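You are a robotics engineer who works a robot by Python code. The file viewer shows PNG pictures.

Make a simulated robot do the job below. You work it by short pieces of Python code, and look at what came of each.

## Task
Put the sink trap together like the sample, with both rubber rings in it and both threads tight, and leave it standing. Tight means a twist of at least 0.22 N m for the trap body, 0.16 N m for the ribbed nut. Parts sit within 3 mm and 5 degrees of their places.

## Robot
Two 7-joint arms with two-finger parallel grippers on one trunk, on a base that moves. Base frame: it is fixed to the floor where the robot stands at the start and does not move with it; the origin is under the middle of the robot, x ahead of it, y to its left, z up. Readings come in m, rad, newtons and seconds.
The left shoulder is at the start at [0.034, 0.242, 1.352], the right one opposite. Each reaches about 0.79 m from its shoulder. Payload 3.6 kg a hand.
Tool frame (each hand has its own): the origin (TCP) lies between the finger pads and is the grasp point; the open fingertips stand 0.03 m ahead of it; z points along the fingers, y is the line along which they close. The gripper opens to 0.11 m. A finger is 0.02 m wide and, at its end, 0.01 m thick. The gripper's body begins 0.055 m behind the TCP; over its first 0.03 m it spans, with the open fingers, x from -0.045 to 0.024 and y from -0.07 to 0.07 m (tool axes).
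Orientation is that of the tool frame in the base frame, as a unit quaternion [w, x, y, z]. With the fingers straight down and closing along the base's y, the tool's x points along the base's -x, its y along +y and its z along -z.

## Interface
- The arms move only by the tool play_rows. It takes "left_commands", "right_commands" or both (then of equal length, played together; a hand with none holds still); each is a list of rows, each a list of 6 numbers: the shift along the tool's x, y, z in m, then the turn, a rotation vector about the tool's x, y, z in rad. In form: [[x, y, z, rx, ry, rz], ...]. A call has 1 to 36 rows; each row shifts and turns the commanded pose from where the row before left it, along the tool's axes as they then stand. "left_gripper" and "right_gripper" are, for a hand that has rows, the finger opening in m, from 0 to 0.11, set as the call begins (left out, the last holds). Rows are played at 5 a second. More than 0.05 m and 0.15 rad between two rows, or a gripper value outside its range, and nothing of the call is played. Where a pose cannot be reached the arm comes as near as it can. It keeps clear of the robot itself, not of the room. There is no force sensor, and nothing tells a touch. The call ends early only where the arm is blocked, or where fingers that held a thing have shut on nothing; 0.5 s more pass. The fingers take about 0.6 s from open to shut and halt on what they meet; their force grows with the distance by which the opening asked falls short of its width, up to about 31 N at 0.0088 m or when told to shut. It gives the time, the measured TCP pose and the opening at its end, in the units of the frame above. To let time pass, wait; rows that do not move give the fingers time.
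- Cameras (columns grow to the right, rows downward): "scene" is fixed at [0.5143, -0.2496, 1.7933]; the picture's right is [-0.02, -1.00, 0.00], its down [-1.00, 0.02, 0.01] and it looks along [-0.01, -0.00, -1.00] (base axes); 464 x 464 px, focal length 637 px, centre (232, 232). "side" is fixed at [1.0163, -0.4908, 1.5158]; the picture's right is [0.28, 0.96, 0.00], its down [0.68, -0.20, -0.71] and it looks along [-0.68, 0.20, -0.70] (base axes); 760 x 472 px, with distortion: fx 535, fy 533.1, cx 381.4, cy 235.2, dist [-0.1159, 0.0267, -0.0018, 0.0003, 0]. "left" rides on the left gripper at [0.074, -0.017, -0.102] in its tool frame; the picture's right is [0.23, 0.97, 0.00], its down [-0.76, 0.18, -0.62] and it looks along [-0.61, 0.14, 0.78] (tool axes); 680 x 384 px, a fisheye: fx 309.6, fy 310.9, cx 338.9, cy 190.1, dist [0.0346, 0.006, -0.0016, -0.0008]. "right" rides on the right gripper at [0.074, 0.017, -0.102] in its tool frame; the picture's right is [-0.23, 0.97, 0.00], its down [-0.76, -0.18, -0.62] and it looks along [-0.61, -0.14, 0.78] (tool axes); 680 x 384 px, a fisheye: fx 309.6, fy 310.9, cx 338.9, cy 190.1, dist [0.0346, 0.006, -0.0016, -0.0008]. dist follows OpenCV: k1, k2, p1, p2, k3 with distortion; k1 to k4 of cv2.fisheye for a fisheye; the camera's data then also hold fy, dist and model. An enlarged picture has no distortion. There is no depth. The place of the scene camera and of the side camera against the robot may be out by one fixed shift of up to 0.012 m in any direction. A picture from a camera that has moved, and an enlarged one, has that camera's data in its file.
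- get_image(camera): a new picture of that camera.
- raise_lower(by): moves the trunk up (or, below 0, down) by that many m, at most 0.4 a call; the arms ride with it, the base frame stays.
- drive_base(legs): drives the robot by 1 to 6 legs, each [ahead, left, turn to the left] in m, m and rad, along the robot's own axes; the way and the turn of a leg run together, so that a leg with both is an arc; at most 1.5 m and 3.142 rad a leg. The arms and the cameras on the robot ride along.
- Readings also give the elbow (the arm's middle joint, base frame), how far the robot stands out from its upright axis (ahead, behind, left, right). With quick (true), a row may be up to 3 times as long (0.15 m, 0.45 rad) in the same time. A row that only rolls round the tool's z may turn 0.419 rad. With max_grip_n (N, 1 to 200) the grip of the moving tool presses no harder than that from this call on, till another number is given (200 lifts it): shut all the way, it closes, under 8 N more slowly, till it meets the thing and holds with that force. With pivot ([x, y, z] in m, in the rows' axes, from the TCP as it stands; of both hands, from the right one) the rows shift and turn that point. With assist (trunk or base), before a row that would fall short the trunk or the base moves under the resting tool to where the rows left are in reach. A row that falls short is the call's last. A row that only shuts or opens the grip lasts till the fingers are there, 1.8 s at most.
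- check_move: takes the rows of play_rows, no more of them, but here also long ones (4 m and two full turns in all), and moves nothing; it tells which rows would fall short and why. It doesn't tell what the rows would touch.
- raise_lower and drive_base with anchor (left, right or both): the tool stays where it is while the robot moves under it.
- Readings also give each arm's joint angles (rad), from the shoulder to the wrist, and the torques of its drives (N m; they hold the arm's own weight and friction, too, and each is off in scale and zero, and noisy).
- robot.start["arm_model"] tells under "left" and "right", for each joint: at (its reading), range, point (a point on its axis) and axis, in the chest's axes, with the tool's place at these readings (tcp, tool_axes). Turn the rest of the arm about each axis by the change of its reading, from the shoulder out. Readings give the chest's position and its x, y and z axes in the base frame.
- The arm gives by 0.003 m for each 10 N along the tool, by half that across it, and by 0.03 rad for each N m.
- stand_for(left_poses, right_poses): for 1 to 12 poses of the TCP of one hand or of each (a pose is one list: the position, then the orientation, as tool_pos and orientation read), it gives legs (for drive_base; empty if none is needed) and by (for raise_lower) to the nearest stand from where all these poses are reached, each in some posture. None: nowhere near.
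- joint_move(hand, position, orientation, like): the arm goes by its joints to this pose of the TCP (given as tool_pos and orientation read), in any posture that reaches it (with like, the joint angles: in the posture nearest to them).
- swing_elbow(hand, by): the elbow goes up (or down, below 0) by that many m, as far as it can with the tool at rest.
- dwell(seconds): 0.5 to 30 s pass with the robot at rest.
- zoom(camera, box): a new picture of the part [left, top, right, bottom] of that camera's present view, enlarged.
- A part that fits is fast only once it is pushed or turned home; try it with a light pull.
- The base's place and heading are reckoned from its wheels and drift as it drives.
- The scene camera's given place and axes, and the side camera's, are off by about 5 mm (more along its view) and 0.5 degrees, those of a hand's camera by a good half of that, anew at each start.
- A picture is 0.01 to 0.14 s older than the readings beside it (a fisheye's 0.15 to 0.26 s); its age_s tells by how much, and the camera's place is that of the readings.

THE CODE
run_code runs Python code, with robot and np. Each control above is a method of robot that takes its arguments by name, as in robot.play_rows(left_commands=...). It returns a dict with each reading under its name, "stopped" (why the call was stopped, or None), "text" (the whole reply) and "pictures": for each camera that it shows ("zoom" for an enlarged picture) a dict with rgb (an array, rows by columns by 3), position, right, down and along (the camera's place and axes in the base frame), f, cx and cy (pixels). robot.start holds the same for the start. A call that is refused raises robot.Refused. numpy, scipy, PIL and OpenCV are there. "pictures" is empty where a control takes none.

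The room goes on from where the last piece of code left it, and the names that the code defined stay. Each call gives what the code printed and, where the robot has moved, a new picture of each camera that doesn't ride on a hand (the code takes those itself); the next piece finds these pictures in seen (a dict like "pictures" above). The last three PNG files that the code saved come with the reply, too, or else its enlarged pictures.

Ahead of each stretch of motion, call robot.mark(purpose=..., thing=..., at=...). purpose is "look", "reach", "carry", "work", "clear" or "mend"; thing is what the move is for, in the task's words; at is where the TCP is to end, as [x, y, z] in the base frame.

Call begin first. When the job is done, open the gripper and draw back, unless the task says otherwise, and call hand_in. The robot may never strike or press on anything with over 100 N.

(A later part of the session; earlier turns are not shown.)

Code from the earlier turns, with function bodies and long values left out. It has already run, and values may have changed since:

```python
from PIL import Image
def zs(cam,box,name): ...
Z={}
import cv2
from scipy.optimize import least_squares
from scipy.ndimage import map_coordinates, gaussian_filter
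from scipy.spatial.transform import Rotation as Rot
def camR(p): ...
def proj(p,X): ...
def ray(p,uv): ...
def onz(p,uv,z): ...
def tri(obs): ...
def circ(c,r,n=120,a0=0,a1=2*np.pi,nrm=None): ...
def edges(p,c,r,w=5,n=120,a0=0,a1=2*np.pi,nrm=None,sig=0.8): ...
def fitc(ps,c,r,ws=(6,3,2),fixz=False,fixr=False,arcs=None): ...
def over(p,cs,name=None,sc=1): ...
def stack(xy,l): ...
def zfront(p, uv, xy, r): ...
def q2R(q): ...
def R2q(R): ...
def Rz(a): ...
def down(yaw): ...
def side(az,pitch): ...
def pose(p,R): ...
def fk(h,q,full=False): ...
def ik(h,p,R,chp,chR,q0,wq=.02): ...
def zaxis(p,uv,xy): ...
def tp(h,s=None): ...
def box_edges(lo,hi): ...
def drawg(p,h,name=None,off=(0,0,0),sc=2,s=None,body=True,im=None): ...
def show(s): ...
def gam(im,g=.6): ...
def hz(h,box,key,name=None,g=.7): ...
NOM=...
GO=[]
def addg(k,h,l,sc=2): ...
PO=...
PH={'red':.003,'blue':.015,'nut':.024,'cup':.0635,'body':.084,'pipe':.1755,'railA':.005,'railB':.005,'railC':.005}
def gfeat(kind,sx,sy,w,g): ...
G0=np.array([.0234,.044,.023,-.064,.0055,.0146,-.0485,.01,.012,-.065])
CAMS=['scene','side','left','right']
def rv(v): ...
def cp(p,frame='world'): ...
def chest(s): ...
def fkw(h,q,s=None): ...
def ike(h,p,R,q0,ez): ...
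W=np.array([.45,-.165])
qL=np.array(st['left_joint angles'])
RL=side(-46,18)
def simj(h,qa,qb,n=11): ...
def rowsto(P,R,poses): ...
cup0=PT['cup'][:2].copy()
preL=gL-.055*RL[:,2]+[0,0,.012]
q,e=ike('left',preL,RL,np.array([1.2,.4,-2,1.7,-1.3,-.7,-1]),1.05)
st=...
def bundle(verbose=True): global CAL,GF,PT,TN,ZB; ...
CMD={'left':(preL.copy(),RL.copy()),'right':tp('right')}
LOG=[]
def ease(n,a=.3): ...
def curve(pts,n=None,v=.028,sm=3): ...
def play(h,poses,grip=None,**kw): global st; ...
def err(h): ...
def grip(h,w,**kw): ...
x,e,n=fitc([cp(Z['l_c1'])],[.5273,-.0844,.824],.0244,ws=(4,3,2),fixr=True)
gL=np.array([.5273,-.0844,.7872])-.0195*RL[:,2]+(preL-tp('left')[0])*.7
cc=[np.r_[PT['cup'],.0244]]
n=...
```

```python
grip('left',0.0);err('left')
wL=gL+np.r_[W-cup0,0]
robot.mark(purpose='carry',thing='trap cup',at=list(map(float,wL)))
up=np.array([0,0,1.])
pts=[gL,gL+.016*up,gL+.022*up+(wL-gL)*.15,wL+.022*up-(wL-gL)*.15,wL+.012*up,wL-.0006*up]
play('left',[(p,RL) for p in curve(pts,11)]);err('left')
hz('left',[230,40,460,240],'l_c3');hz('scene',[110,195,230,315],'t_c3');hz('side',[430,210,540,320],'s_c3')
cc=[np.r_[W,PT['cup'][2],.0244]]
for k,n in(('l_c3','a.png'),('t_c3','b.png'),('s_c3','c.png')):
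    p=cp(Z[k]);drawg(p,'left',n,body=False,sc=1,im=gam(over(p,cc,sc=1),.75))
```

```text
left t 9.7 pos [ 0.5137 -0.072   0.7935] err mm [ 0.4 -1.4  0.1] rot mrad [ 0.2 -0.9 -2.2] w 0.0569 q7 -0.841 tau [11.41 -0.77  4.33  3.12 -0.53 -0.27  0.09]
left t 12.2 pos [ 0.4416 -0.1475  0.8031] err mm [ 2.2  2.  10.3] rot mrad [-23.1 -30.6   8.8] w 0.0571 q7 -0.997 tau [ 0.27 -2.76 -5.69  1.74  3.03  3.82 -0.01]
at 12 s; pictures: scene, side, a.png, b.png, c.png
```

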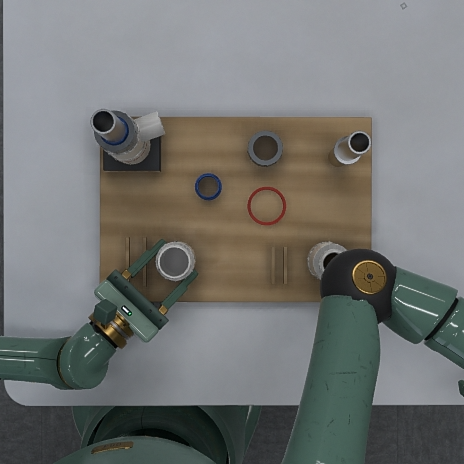

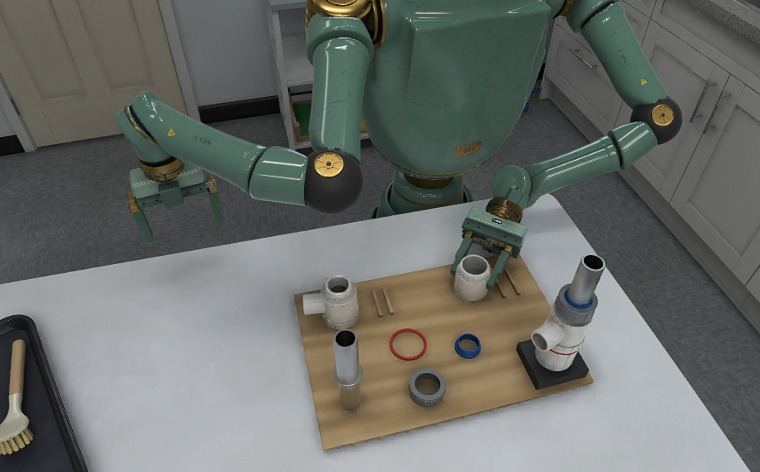

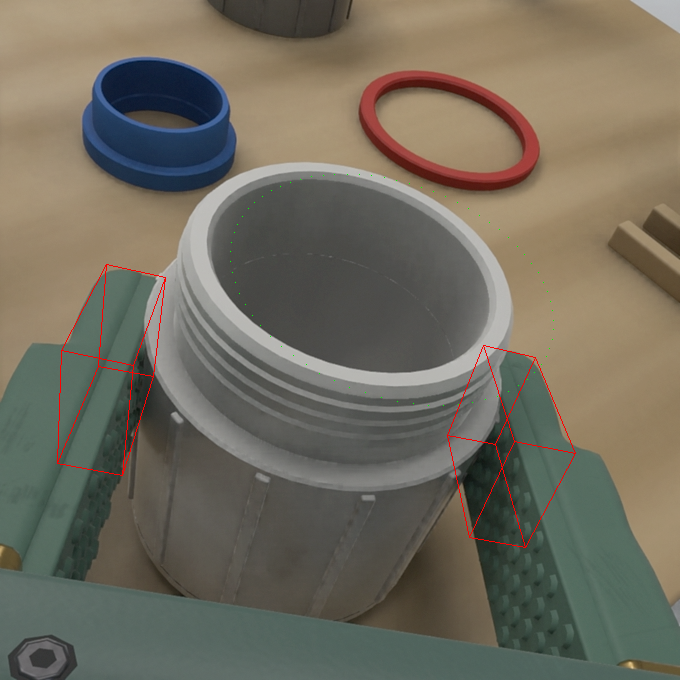

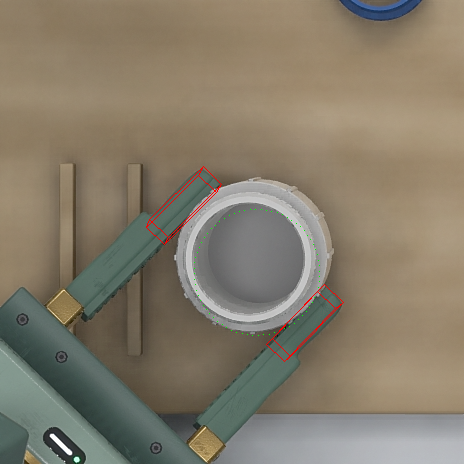

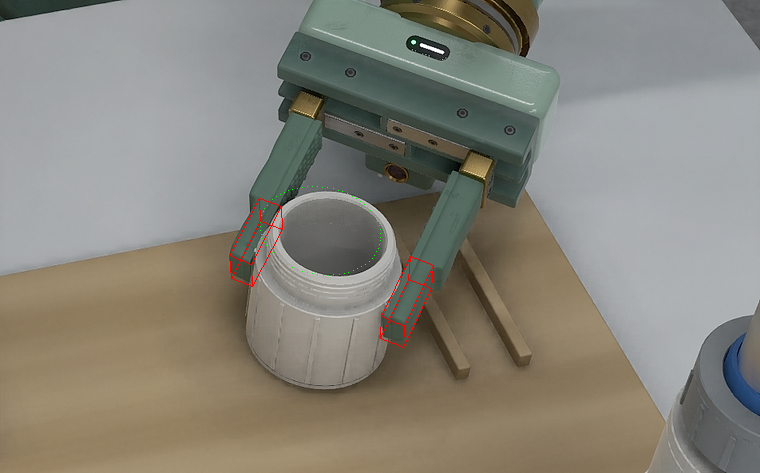

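```python
for k in ('l_c3','t_c3','s_c3'): Z[k]['w']=1
x,e,n=fitc([cp(Z['t_c3']),cp(Z['s_c3'])],tri([(cp(Z['t_c3']),(248.5,258.5)),(cp(Z['s_c3']),(334,238))])[0],.0242,ws=(3,2,2));print(x,e,n)
P,R=tp('left');print('cup top in tool',R.T@(x[:3]-P),'before',tp('left',Z['l_c2']['st'])[1].T@(PT['cup']-tp('left',Z['l_c2']['st'])[0]))
wL2=np.r_[x[:2],.7875]-.0185*RL[:,2]+[0,.001,0]
robot.mark(purpose='mend',thing='trap cup',at=list(map(float,wL2)))
play('left',[(CMD['left'][0]+(P-CMD['left'][0])*f,RL) for f in(.5,.85)]);err('left')
play('left',[CMD['left']]*2+[(p,RL) for p in curve([CMD['left'][0],wL2],3)],.070);err('left')
hz('left',[230,40,460,240],'l_c4');hz('scene',[110,195,230,315],'t_c4');hz('side',[430,210,540,320],'s_c4')
x,e,n=fitc([cp(Z['t_c4']),cp(Z['s_c4'])],x[:3],.0242,ws=(3,2,2));print(x,e,n)
cc=[x]
for k,n in(('l_c4','a.png'),('t_c4','b.png'),('s_c4','c.png')):
    p=cp(Z[k]);drawg(p,'left',n,body=False,sc=1,im=gam(over(p,cc,sc=1),.75))
```

```text
[ 0.4551 -0.1617  0.8235  0.0243] 0.010524892260223642 [120, 64]
cup top in tool [0.025  0.0002 0.0133] before [0.0354 0.0019 0.0075]
left t 12.8 pos [ 0.4422 -0.1482  0.8044] err mm [ 0.9 -0.4  2.8] rot mrad [ -7.6 -15.5   7.7] w 0.0573 q7 -1.023 tau [ 7.37 -3.65  1.    4.49  0.31  1.17  0.09]
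left t 14.4 pos [ 0.4427 -0.1487  0.7941] err mm [-0.2 -0.7  0.9] rot mrad [ 3.8  0.6 -2.4] w 0.0703 q7 -1.014 tau [11.23 -2.58  5.41  3.73 -0.98 -0.55  0.05]
[ 0.4549 -0.1614  0.8221  0.0243] 0.04225601450827052 [120, 65]
at 14 s; pictures: scene, side, a.png, b.png, c.png
```

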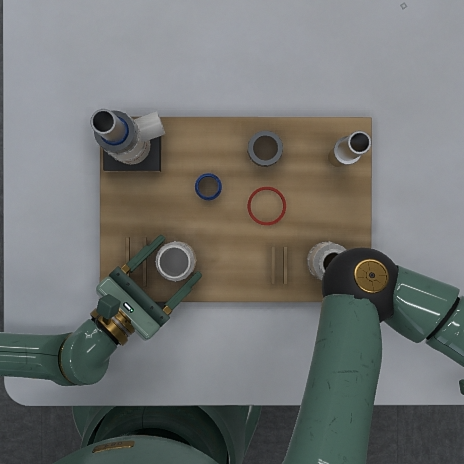

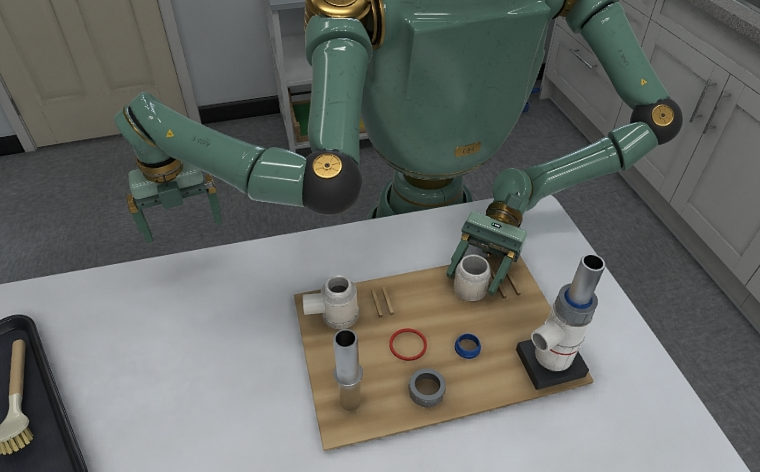

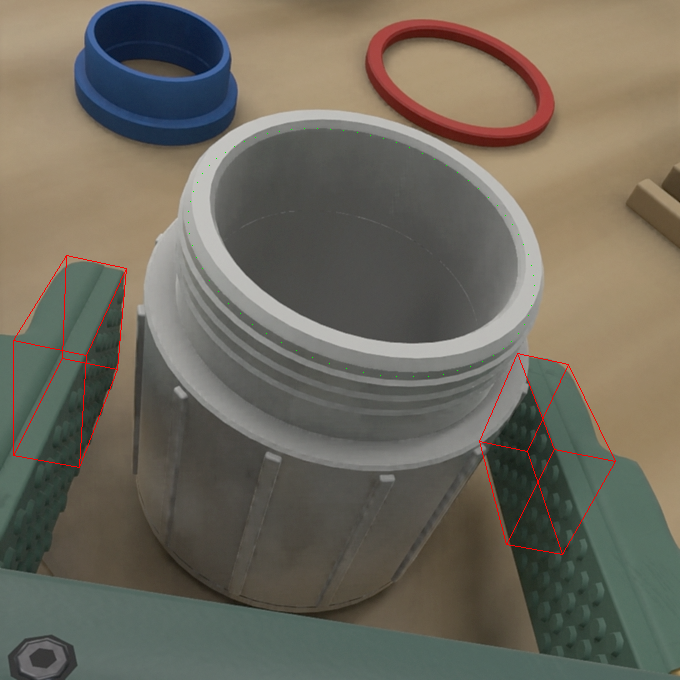

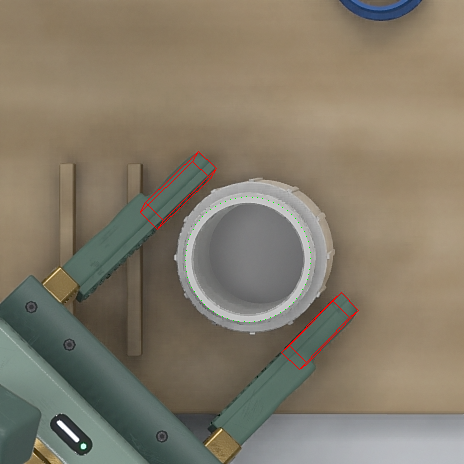

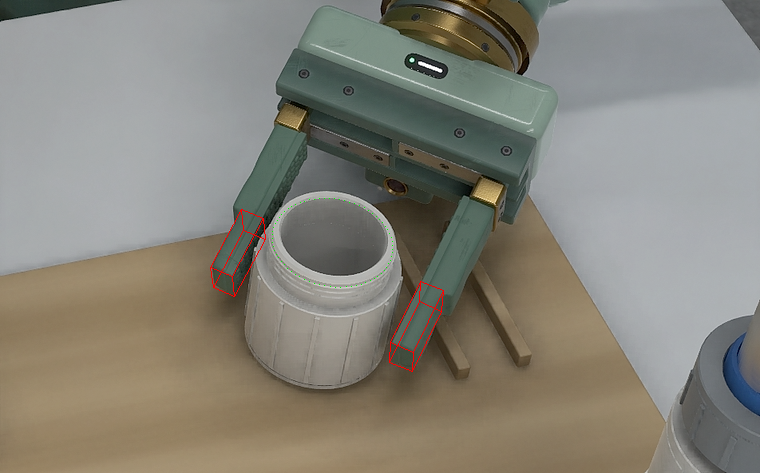

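```python
grip('left',0.0);err('left')
red=PT['red'][:2].copy()
tgt=np.array([.46,-.50,.985])
q,e=ike('right',tgt,down(285),np.array([1.7,1.1,-1.7,2,-2.1,1.7,-1]),1.17);print(q,e)
robot.mark(purpose='reach',thing='red rubber ring',at=[float(red[0]),float(red[1]),.792])
try:
    st=robot.joint_move(hand='right',position=list(map(float,tgt)),orientation=list(map(float,R2q(down(285)))),like=list(map(float,q)))
    CMD['right']=(tgt,down(285));show(st)
except robot.Refused as ex: print('refused',ex)
```

```text
left t 15.3 pos [ 0.4423 -0.1488  0.794 ] err mm [-0.6 -0.8  0.8] rot mrad [ 3.   2.7 -3.9] w 0.0571 q7 -1.014 tau [11.35 -1.68  5.16  3.09 -0.72 -0.43  0.05]
[ 1.2225  1.6318 -1.0203  2.0683 -2.1543  1.9304 -1.8903] [ 0.2016 -0.6303  1.1699]
t 21.3 stopped None
left [ 0.4426 -0.1489  0.7939] z [ 0.6597 -0.6839 -0.3116] yaw 133.95 w 0.0571 
   q [ 1.201  0.232 -2.091  1.792 -0.375 -1.026 -1.011] tau [10.99 -1.67  4.21  3.8  -0.52 -0.41 -0.01] elb [0.346  0.2393 0.9899]
right [ 0.4595 -0.5006  0.9836] z [ 0.0028  0.0004 -1.    ] yaw -75.14 w 0.1099 
   q [ 1.148  1.639 -0.951  2.068 -2.147  1.915 -1.885] tau [ 5.46  6.43  8.24 -0.28 -0.07  0.18  0.03] elb [ 0.2006 -0.6293  1.1726]
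at 21 s; pictures: scene, side
```

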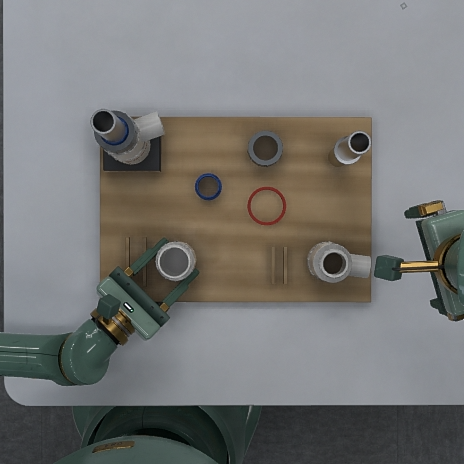

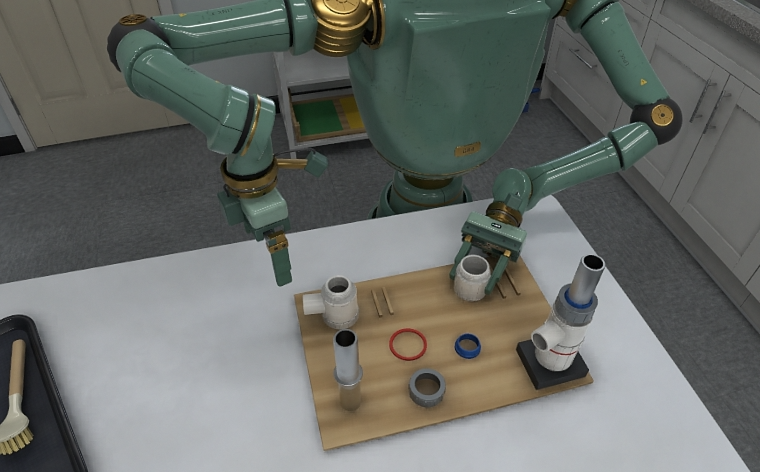

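```python
def gradim(p,sig):
    im=np.log(p['rgb'].astype(float)+15)
    gx=np.stack([gaussian_filter(im[...,k],sig,order=(0,1)) for k in range(3)],-1);gy=np.stack([gaussian_filter(im[...,k],sig,order=(1,0)) for k in range(3)],-1)
    return gx*sig,gy*sig
def mpts(p,X,model):
    "model: (dz,r,half-arc deg about the direction to the camera; negative: far side) or ('c',z0,z1,r) silhouette"
    d=np.array(p['position'])-X;a=np.arctan2(d[1],d[0]);U=[];V=[]
    for m in model:
        if m[0]=='c':
            b=np.arccos(m[3]/np.linalg.norm(d[:2]))
            for s in(-1,1):
                z=np.linspace(m[1],m[2],25);Q=X+np.c_[0*z+m[3]*np.cos(a+s*b),0*z+m[3]*np.sin(a+s*b),z];U.append(proj(p,Q));V.append(proj(p,Q+[0,0,1e-4]))
            continue
        dz,r,h=m;c=a if h>0 else a+np.pi;h=np.radians(abs(h));n=int(h*30)
        U.append(proj(p,circ(X+[0,0,dz],r,n,c-h,c+h)));V.append(proj(p,circ(X+[0,0,dz],r,n,c-h+1e-3,c+h+1e-3)))
    U=np.vstack(U);T=np.vstack(V)-U;T/=np.linalg.norm(T,axis=1)[:,None];return U,np.c_[T[:,1],-T[:,0]]
def score(G,U,N,cap=.03):
    v=sum((map_coordinates(G[0][...,k],[U[...,1]-.5,U[...,0]-.5],order=1)*N[:,0]+map_coordinates(G[1][...,k],[U[...,1]-.5,U[...,0]-.5],order=1)*N[:,1])**2 for k in range(3))
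    return np.log1p(np.sqrt(v)/cap).mean(-1)
def align(p,X,model,rng=.004,sig=None):
    "best shift across the view; gives the moved point"
    X=np.array(X,float);s=p['f']/((X-p['position'])@camR(p)[2]);sig=sig or max(1.,s*.00025);G=gradim(p,sig)
    for r_,n in((rng,int(rng/.00025)*2+1),(.0004,17)):
        U,N=mpts(p,X,model);g=np.linspace(-r_,r_,n)*s;D=np.stack(np.meshgrid(g,g),-1).reshape(-1,2)
        sc=score(G,U[None]+D[:,None],N);uv=proj(p,X)[0]+D[sc.argmax()];d=ray(p,uv)[0];X=p['position']+d*((X-p['position'])@d)
    return X,uv,sc.max()
def locate(ps,X,model,rng=.004):
    for r_ in(rng,.001):
        o=[align(p,X,model,r_+.001) for p in ps];X,e=tri([(p,a[1]) for p,a in zip(ps,o)])
    return X,e*1000,np.array([a[2] for a in o])
def drawm(p,items,name=None,sc=1,g=.75):
    im=gam(p['rgb'],g)
    if sc!=1: im=cv2.resize(im,None,fx=sc,fy=sc,interpolation=cv2.INTER_CUBIC)
    im=np.ascontiguousarray(im)
    for (X,model),col in zip(items,[(0,255,0),(255,255,0),(255,0,255)]):
        for u in mpts(p,np.array(X,float),model)[0][::3]:
            if np.all(abs(u)<5e3): cv2.rectangle(im,(int(u[0]*sc-.5),int(u[1]*sc-.5)),(int(u[0]*sc+.5),int(u[1]*sc+.5)),col,-1)
    if name:Image.fromarray(im).save(name)
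    return im
def rawpx(cam,X):
    c,M=NOM[cam];cc,MM=CAL[cam];X=np.atleast_2d(X)
    if cam in('left','right'): P,R=tp(cam);X=(X-P)@R
    v=(X-cc)@MM.T;x=v[:,:2]/v[:,2:]
    if cam=='scene':return 232+637*x
    if cam=='side':r2=(x**2).sum(1)[:,None];return np.array([381.4,235.2])+534*x*(1-.1159*r2+.0267*r2**2)
    r=np.linalg.norm(x,axis=1)[:,None];t=np.arctan(r);return np.array([338.9,190.1])+310*x/r*t*(1+.0346*t*t+.006*t**4)
def look(cam,X,rad,key=None):
    X=np.array(X,float);u=rawpx(cam,X)[0];c=CAL[cam][0]
    if cam in('left','right'): P,R=tp(cam);c=P+R@c
    h={'scene':637,'side':534}.get(cam,310)*rad/np.linalg.norm(X-c);w,H={'scene':(464,464),'side':(760,472)}.get(cam,(680,384))
    b=[max(0,u[0]-h),max(0,u[1]-h),min(w,u[0]+h),min(H,u[1]+h)]
    return cp(hz(cam,[int(round(v)) for v in b],key or 'tmp_'+cam))
M_CUP=[(0,.0220,180),(0,.0244,180),(-.0145,.0297,100)]
M_RED=[(0,.031,180),(0,.026,180)]
X0=np.array([.455,-.1615,.8245])
pt=look('scene',X0,.05,'t_c5');ps=look('side',X0,.05,'s_c5')
CUP,e,s=locate([pt,ps],X0,M_CUP);print('cup',CUP,e,s)
drawm(pt,[(CUP,M_CUP)],'a.png');
def yawof(R): return np.degrees(np.arctan2(-R[0,1],R[1,1]))
YAW=285.
def goR(pts,yaw=None,n=None,v=.03,g=None,yf=(0,.8),**kw):
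    "right hand, fingers down, along a rounded path, turning on the way"
    global YAW
    yaw=YAW if yaw is None else yaw
    pts=[CMD['right'][0]]+[np.array(p,float) for p in pts]
    n=n or max(len(curve(pts,None,v)),int(np.ceil(abs(np.radians(yaw-YAW))/.145/(yf[1]-yf[0])*1.13))+1 if yaw!=YAW else 0)
    Q=curve(pts,n);i0=int(round(yf[0]*n));i1=max(i0+1,int(round(yf[1]*n)));f=np.r_[np.zeros(i0),ease(i1-i0,.15),np.ones(n-i1)]
    r=play('right',[(p,TILT@down(YAW+(yaw-YAW)*a)) for p,a in zip(Q,f)],g,**kw);YAW=yaw;return r
TILT=np.eye(3)
goR([[.52,-.335,.94],[red[0],red[1]-.0015,.87],[red[0],red[1]-.0015,.803]],243,g=.080);err('right')
RED=PT['red'].copy()
ps=look('side',RED+[0,0,.045],.085,'s_r1');pr=look('right',RED,.075,'r_r1')
drawg(ps,'right','b.png',body=False,im=drawm(ps,[(RED,M_RED)],sc=2));drawg(pr,'right','c.png',body=False,sc=1,im=drawm(pr,[(RED,M_RED)]));
```

```text
cup [ 0.4554 -0.1618  0.8268] [0.027 0.027] [1.8358 1.7341]
right t 24.4 pos [ 0.5356 -0.3082  0.8026] err mm [-2.5 -0.6 -0.4] rot mrad [-4.5 -0.4  4.3] w 0.08 q7 -0.759 tau [10.58  4.74  7.66  3.07 -0.08 -0.01  0.13]
at 24 s; pictures: scene, side, a.png, b.png, c.png
```

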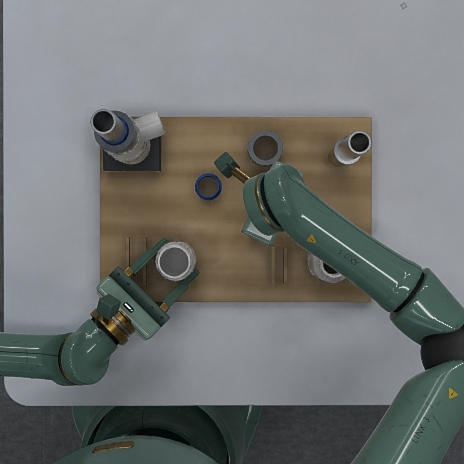

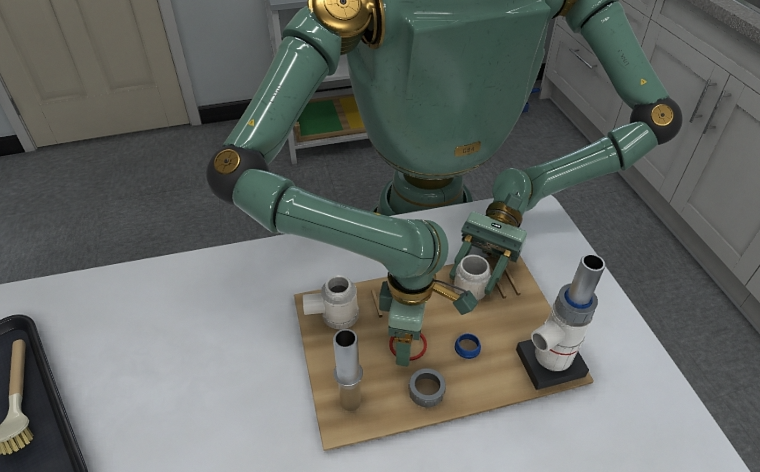

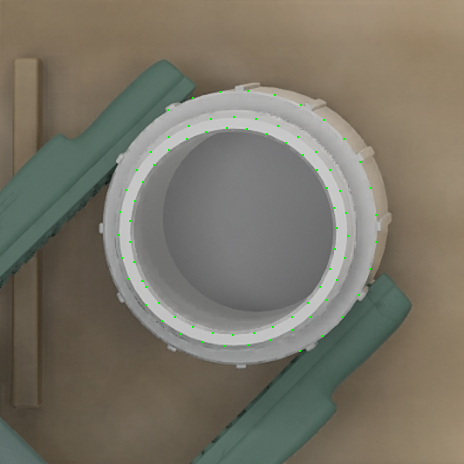

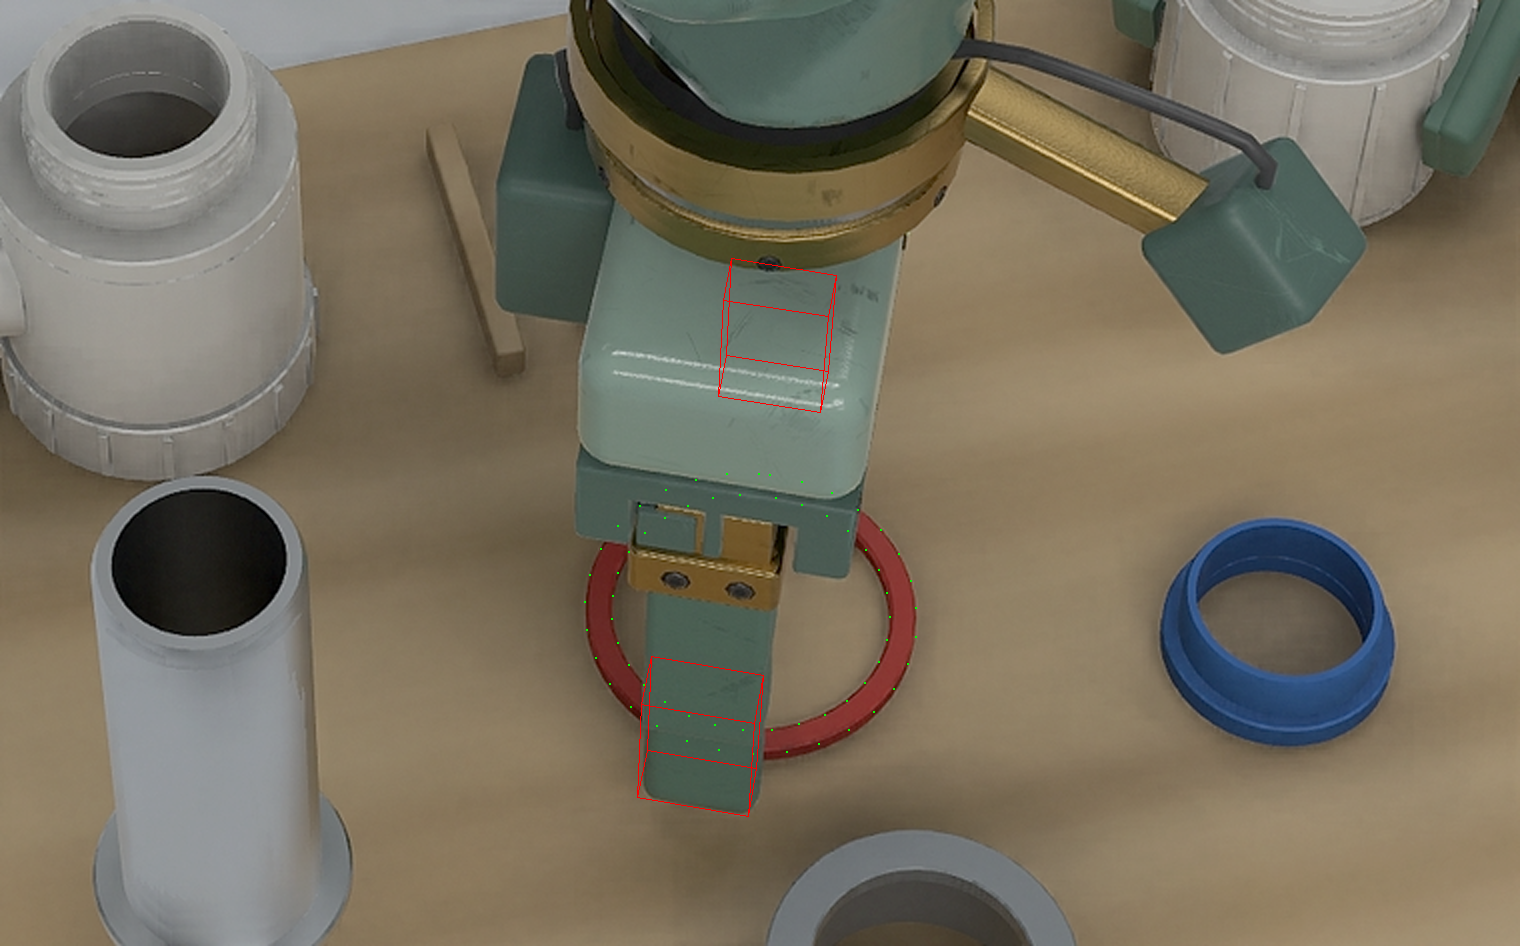

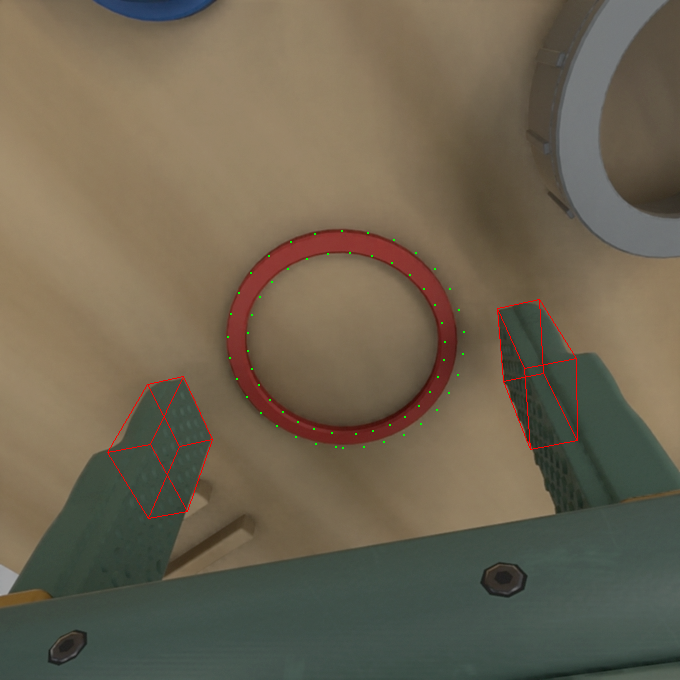

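```python
M_BLUE=[(0,.0165,180),(0,.018,180)]
M_NUT=[(0,.0197,180),(0,.027,180)]
M_BODY=[(0,.0171,180),(0,.0204,180),(-.016,.0285,100)]
M_PIPE=[(0,.0128,180),(0,.015,180)]
look('right',PT['blue'],.04,'r_r1b');look('right',PT['nut'],.045,'r_r1n');look('left',CUP,.04,'l_c5');look('left',PT['blue'],.04,'l_b5');look('left',PT['red'],.05,'l_r5');look('left',PT['nut'],.05,'l_n5')
def fit1(p,X,model,dr=np.linspace(-.04,.04,17)):
    "also try scales"
    best=[]
    for s in dr:
        Xs=p['position']+(np.array(X)-p['position'])*(1+s);best.append(align(p,Xs,model,.003 if not best else .001));X=p['position']+(best[-1][0]-p['position'])/(1+s) if len(best)==1 else X
    return best
res={}
for n,M,ks in [('red',M_RED,['t_rings','s_red','r_r1','l_c1','l_r5']),('blue',M_BLUE,['t_rings','s_blue','r_r1b','l_c1','l_b5']),('nut',M_NUT,['t_nut','s_nut','r_r1n','l_c1','l_n5'])]:
    for k in ks:
        p=cp(Z[k]);X,uv,s=align(p,PT[n],M,.005)
        rr=[fitc([p],X,m[1],ws=(4,2,1.5),fixz=True) for m in M]
        print(n,k,((X-PT[n])*1000).round(1),uv.round(1),round(s,2),[(round(r[0][3]*1000,2),((r[0][:2]-X[:2])*1000).round(1)) for r in rr]);res[n,k]=uv
ims=[drawm(cp(Z[k]),[(align(cp(Z[k]),PT[n],M,.005)[0],M)]) for n,M,k in [('blue',M_BLUE,'r_r1b'),('nut',M_NUT,'r_r1n')]]
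Image.fromarray(np.hstack(ims)).save('a.png')
p=cp(Z['l_r5']);drawg(p,'right','b.png',body=False,sc=1,im=drawm(p,[(RED,M_RED)]));
```

```text
red t_rings [-0.1  0.2 -0. ] [344.8 267.2] 2.5 [(np.float64(30.91), array([ 0.1, -0.1])), (np.float64(25.88), array([0., 0.]))]
red s_red [-0.3  0.2  0.2] [380.9 232.3] 2.41 [(np.float64(30.95), array([-0.1,  0. ])), (np.float64(26.02), array([ 0.1, -0. ]))]
red r_r1 [-1.1  1.4 -0.1] [339.8 350.9] 1.64 [(np.float64(30.57), array([ 0.5, -0.2])), (np.float64(25.44), array([ 0.4, -0.5]))]
red l_c1 [ 3.5  1.4 -0.5] [602.  234.1] 2.49 [(np.float64(31.11), array([ 0.2, -0.4])), (np.float64(26.0), array([0.1, 0.1]))]
red l_r5 [ 0.   0.2 -0.2] [314.3 338.1] 1.74 [(np.float64(31.31), array([ 0. , -0.3])), (np.float64(25.84), array([-0. ,  0.2]))]
blue t_rings [-0.2 -0.1 -0. ] [ 88.1 180.9] 2.32 [(np.float64(16.33), array([0., 0.])), (np.float64(17.93), array([0., 0.]))]
blue s_blue [-0.4 -0.1  0.2] [391.4 194.9] 2.29 [(np.float64(16.38), array([-0.,  0.])), (np.float64(17.93), array([0., 0.]))]
blue r_r1b [-1.1 -0.5 -0. ] [329.8   1. ] 1.11 [(np.float64(16.1), array([-0.3, -0.4])), (np.float64(17.64), array([-0.3, -0.4]))]
blue l_c1 [ 3.   1.9 -0.3] [455.9 218.7] 2.6 [(np.float64(16.4), array([ 0.2, -0.4])), (np.float64(16.4), array([ 0.2, -0.4]))]
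blue l_b5 [-0.2  0.1 -0.4] [360.7 303.5] 2.68 [(np.float64(16.37), array([-0., -0.])), (np.float64(17.94), array([-0., -0.]))]
nut t_nut [ 0.   0.1 -0. ] [235.2 225.4] 1.92 [(np.float64(19.52), array([-0.,  0.])), (np.float64(26.85), array([0., 0.]))]
nut s_nut [0.  0.2 0. ] [379.6 215.8] 1.74 [(np.float64(19.35), array([-0. , -0.1])), (np.float64(27.18), array([-0. , -0.1]))]
nut r_r1n [-1.5  1.1 -1. ] [253.  294.5] 1.22 [(np.float64(19.05), array([-0.7, -0.3])), (np.float64(26.65), array([-0.5, -0.3]))]
nut l_c1 [ 3.3  2.1 -0.5] [492.  105.3] 2.4 [(np.float64(19.1), array([ 0.1, -0.3])), (np.float64(27.16), array([-0. , -0.3]))]
nut l_n5 [ 0.3  0.5 -0.4] [335.9  49.6] 1.62 [(np.float64(19.32), array([-0.3,  0.2])), (np.float64(26.94), array([ 0.1, -0.2]))]
at 24 s; pictures: a.png, b.png
```

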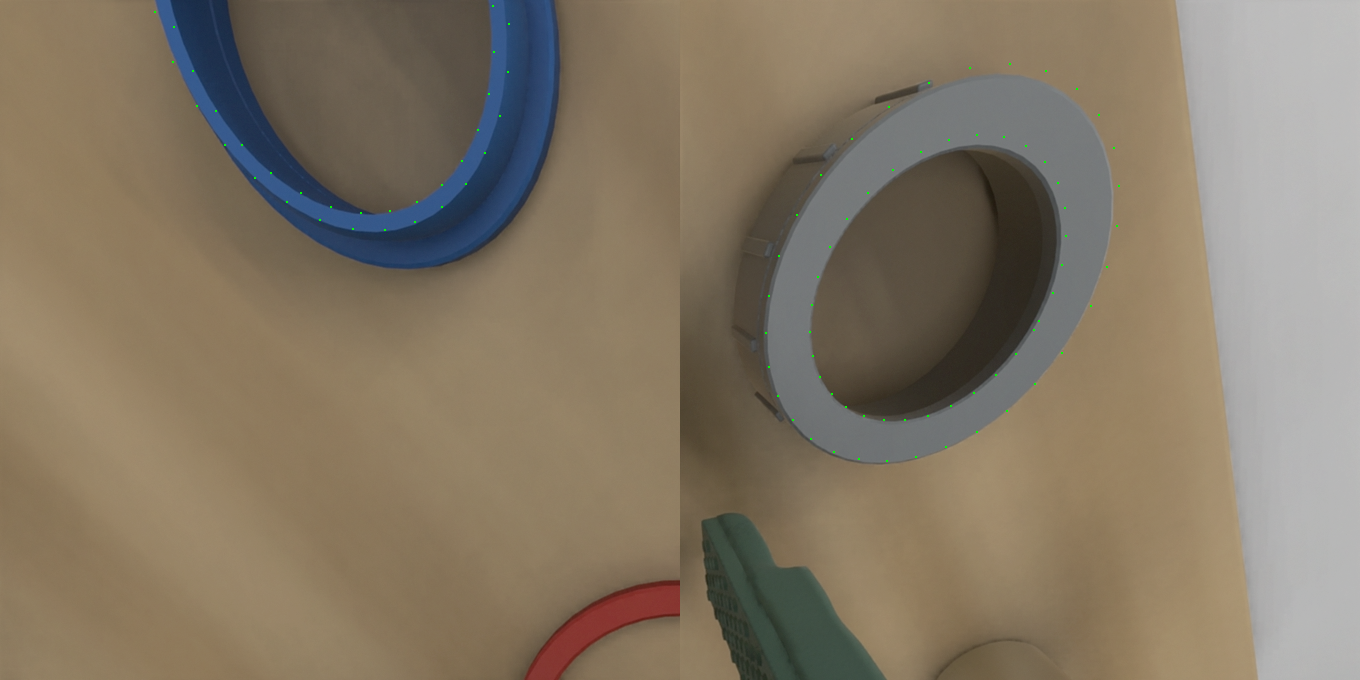

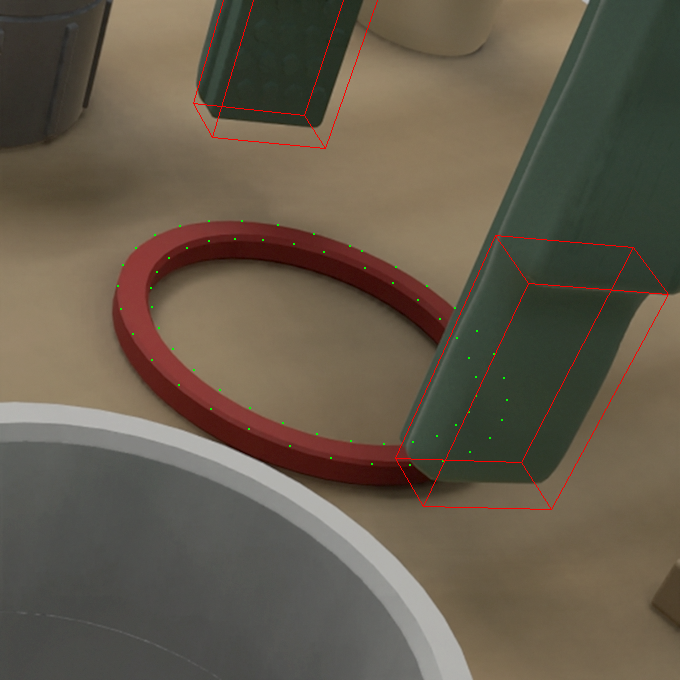

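```python
from scipy.optimize import minimize
M_BLUE=[(0,.01636,180),(0,.01793,180)];M_NUT=[(0,.0194,180),(0,.0269,180)];M_RED=[(0,.0309,180),(0,.0259,180)]
def fit3(p,X,model,rng=.004,dep=.008):
    "one picture, known size: 3D place"
    X=np.array(X,float);d=X-p['position'];d/=np.linalg.norm(d)
    c=[align(p,X+d*t,model,rng) for t in np.arange(-dep,dep+1e-6,dep/4)]
    X=max(c,key=lambda a:a[2])[0];s=p['f']/((X-p['position'])@camR(p)[2]);G=gradim(p,max(1.,s*.0002))
    r=minimize(lambda x:-score(G,*mpts(p,X+x/1000,model)),np.zeros(3),method='Nelder-Mead',options=dict(initial_simplex=np.vstack([np.zeros(3),d,camR(p)[0]*.2,camR(p)[1]*.2]),xatol=.01,fatol=1e-4))
    X=X+r.x/1000;return X,proj(p,X)[0],-r.fun
for n,M,ks in [('red',M_RED,['r_r1','l_r5']),('blue',M_BLUE,['r_r1b','l_b5']),('nut',M_NUT,['r_r1n','l_n5'])]:
    PO[n]=[(k,res[n,k]) for (m,k) in res if m==n and k not in ks]
    for k in ks:
        X,uv,s=fit3(cp(Z[k]),PT[n],M);print(n,k,((X-PT[n])*1000).round(1),uv,s);PO[n].append((k,uv))
X,uv,s=fit3(cp(Z['l_c5']),CUP,M_CUP[:2]);print('cup',X,s)
PO['cupW']=[('l_c5',uv)]+[(k,align(cp(Z[k]),CUP,M_CUP,.002)[1]) for k in('t_c5','s_c5')];PH['cupW']=.0635;PH['cup']=.0635
addg('s_r1','right',[('ss',-1,1,(676,580)),('ss',1,1,(740,591))])
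addg('l_r5','right',[('ti',1,1,(213,117)),('ti',-1,1,(321,128))],1)
addg('r_r1','right',[('si',1,1,(503.5,579)),('si',1,-1,(67.5,647)),('ti',1,1,(497,309)),('ti',1,-1,(184,377)),('ti',-1,-1,(212,440))],1)
bundle()
drawm(cp(Z['l_c5']),[(X,M_CUP)],'a.png');
```

```text
red r_r1 [-1.6  0.  -2.8] [342.038  351.2416] 2.1449608014652686
red l_r5 [-0.5  1.1  0.3] [314.2605 338.2454] 1.6720319668777561
blue r_r1b [-1.6 -0.2 -1.9] [331.0689   7.7157] 1.2059501653136064
blue l_b5 [-0.1  0.  -0.5] [360.879  303.5813] 2.700843789656176
nut r_r1n [-1.6  0.2 -2.3] [251.1174 298.7428] 1.9025483110353678
nut l_n5 [ 2.  -1.4 -1.3] [337.2409  50.9541] 1.66907853660299
cup [ 0.4554 -0.1621  0.8252] 2.276741953899761
rms 0.7409099143093285 max 3.7869377614814237
[[-0.0113  0.0054 -0.0128 -0.0006 -0.0035  0.0009]
 [-0.012   0.0058 -0.01   -0.0048  0.0035  0.0047]
 [-0.0024  0.0011  0.001  -0.0013  0.0005  0.0012]
 [-0.0034  0.0039 -0.0016 -0.0077 -0.0036 -0.0011]]
drift [ 0.002  -0.0001  0.0003] board 0.7611075625705491 0.0007260998114801127 g [ 0.0227  0.0454  0.0249 -0.0628  0.0054  0.0157 -0.0477  0.0094  0.0131 -0.0642]
red [ 0.5375 -0.306   0.7639]
blue [ 0.5701 -0.2136  0.7761]
nut [ 0.6276 -0.3048  0.7839]
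cup [ 0.5242 -0.086   0.8245]
body [ 0.4474 -0.3992  0.8423]
pipe [ 0.6137 -0.4215  0.9321]
spipe [ 0.6367 -0.0949  1.0038]
railA [ 0.4919 -0.1107  0.7675]
railB [ 0.4134 -0.1088  0.7673]
railC [ 0.4141 -0.0813  0.7676]
cupW [ 0.4547 -0.1616  0.8258]
(0.0, 'left') [-0.001  -0.0027 -0.0018 -0.0019  0.0007 -0.0021]
(0.0, 'right') [ 0.0013  0.0027 -0.0011  0.0003 -0.002   0.0004]
(4.2, 'left') [ 0.0005 -0.0004  0.0008 -0.0029 -0.0034 -0.0004]
(4.2, 'right') [ 0.0007  0.0019  0.0002 -0.0022 -0.0008  0.0014]
(7.1, 'left') [-0.0029 -0.0012  0.0005  0.0014  0.0021 -0.0042]
(24.4, 'left') [-0.0001 -0.0003 -0.0001  0.0014  0.0006 -0.0014]
(24.4, 'right') [ 0.0011  0.      0.0019 -0.001   0.0036  0.0007]
at 24 s; pictures: a.png
```

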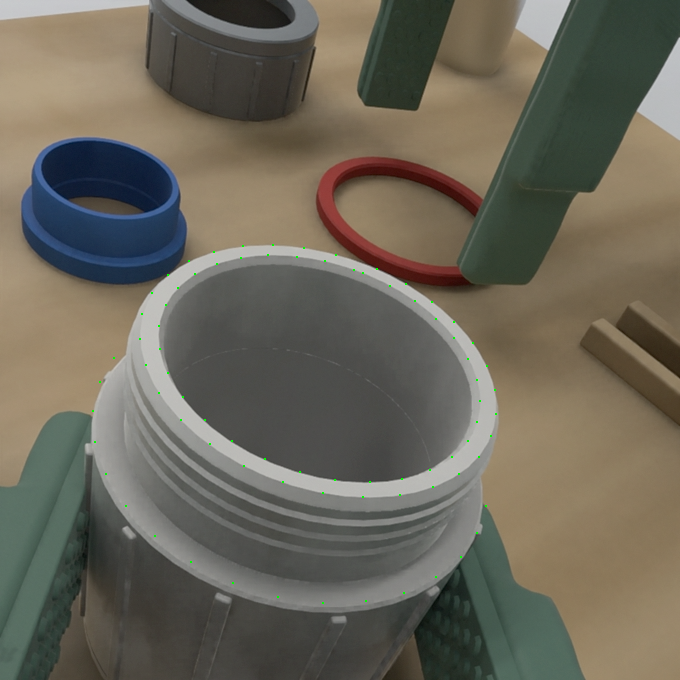

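```python
RED=PT['red'].copy();CUP=PT['cupW'].copy()
BI=np.array([-.0014,-.0006,.0015])   # true minus commanded, right hand
g=np.r_[RED[:2],RED[2]-.0028+.03]-BI
goR([g],n=3,g=.072);err('right')
pl=look('left',RED,.05,'l_r6');drawg(pl,'right','a.png',body=False,sc=1,off=CMD['right'][0]+BI-tp('right')[0],im=drawm(pl,[(RED,M_RED)]))
def rtool(X,model,rad=.05,key=None,name=None,**kw):
    "place of a part in the right tool's frame, by its own camera"
    p=look('right',X,rad,key);Y,uv,s=fit3(p,X,model,**kw);P,R=tp('right')
    if name:drawm(p,[(Y,model)],name)
    return R.T@(Y-P),Y,s
print(rtool(RED,M_RED,name='b.png'))
```

```text
right t 25.1 pos [ 0.5383 -0.3064  0.7907] err mm [-0.6 -1.   1.1] rot mrad [-2.8  0.7  4.3] w 0.0721 q7 -0.757 tau [ 9.34  3.43  6.52  2.36 -0.03 -0.22  0.1 ]
(array([-0.0001,  0.    ,  0.0309]), array([ 0.5382, -0.3066,  0.7598]), np.float64(2.1504230813690732))
at 25 s; pictures: scene, side, a.png, b.png
```

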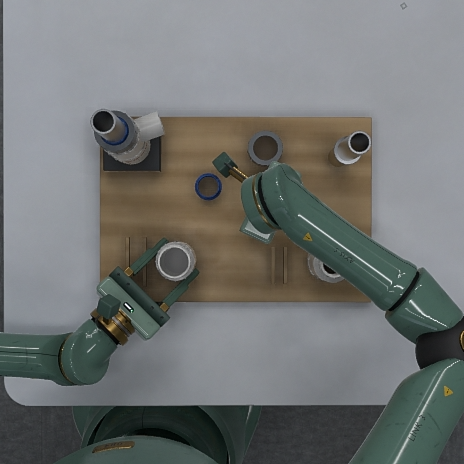

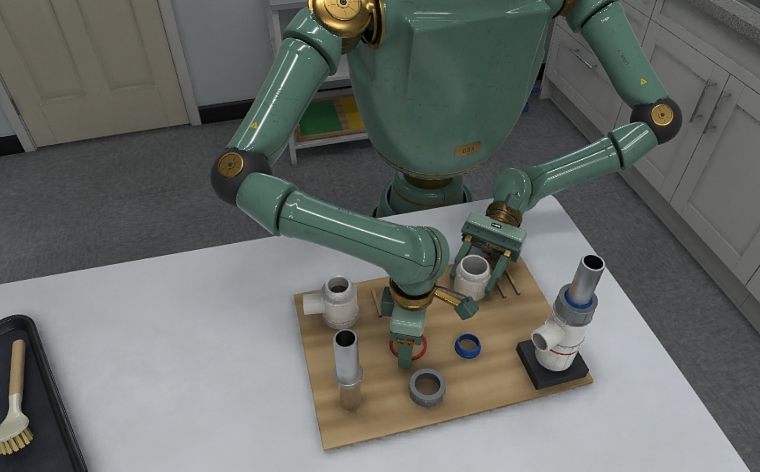

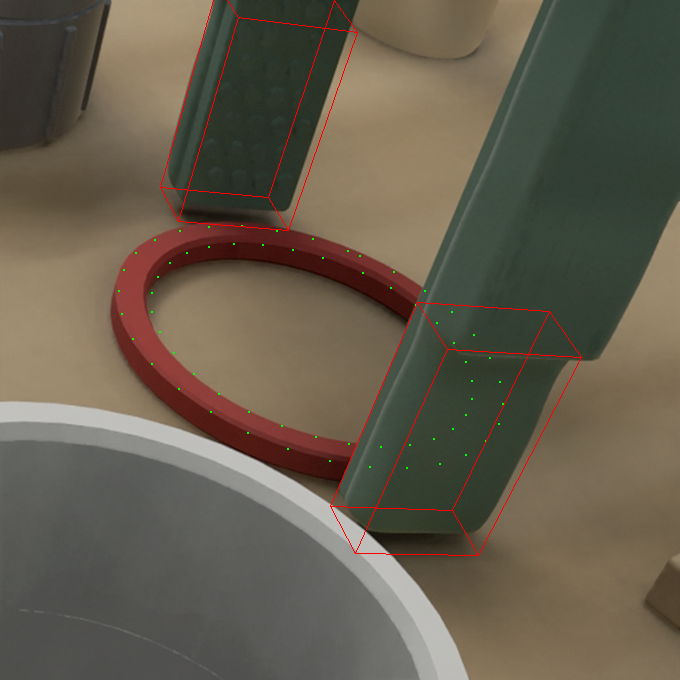

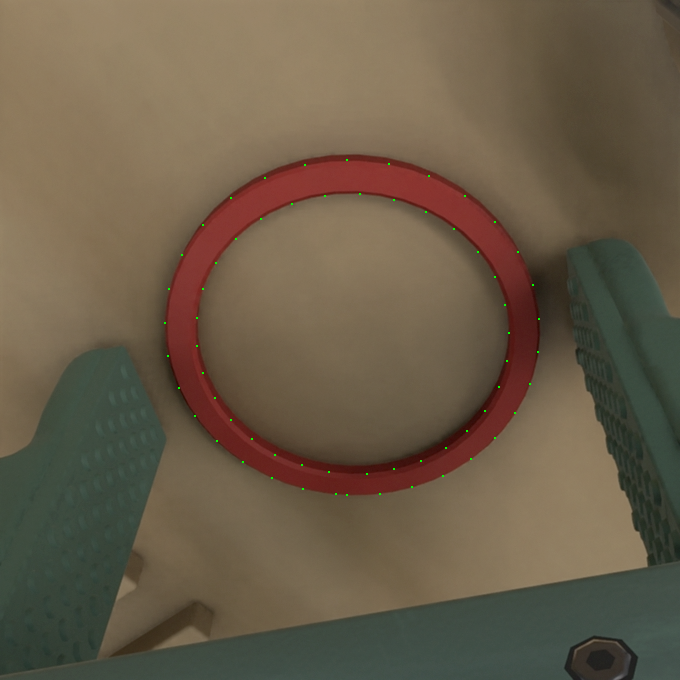

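```python
P,R=tp('right')
a=look('left',P+R@[0,.04,.028],.022,'l_t1');b=look('left',P+R@[0,-.04,.028],.022,'l_t2');c=look('side',P+R@[0,.03,.028],.04,'s_t1')
Image.fromarray(gam(np.hstack([a['rgb'],b['rgb']]),.7)).save('a.png');drawg(c,'right','b.png',body=False,im=drawm(c,[(RED,M_RED)],sc=2))
T=np.array([robot.check_move(right_commands=[[0]*6]).get('right_joint torques',[0]*7) for i in range(2)]);print(T)
def wrench(h,s,s0):
    p,T,pts,ax=fkw(h,s[h+'_joint angles'],s);J=np.c_[np.cross(ax,p-pts),ax];return J
print(wrench('right',st,None))
```

```text
[[0 0 0 0 0 0 0]
 [0 0 0 0 0 0 0]]
[[ 0.3676  0.0453  0.3876  0.1221 -0.9925  0.0001]
 [ 0.0421 -0.5349  0.0229 -0.6914 -0.0852 -0.7174]
 [ 0.2633  0.0296  0.2776  0.5585 -0.6929 -0.456 ]
 [-0.131   0.2626  0.1346  0.4155 -0.2421  0.8768]
 [-0.1508  0.1151 -0.      0.6055  0.7929 -0.068 ]
 [-0.1548 -0.0556  0.0008 -0.2945  0.8126 -0.5029]
 [ 0.0001 -0.     -0.     -0.0033 -0.0046 -1.    ]]
at 25 s; pictures: scene, side, a.png, b.png
```

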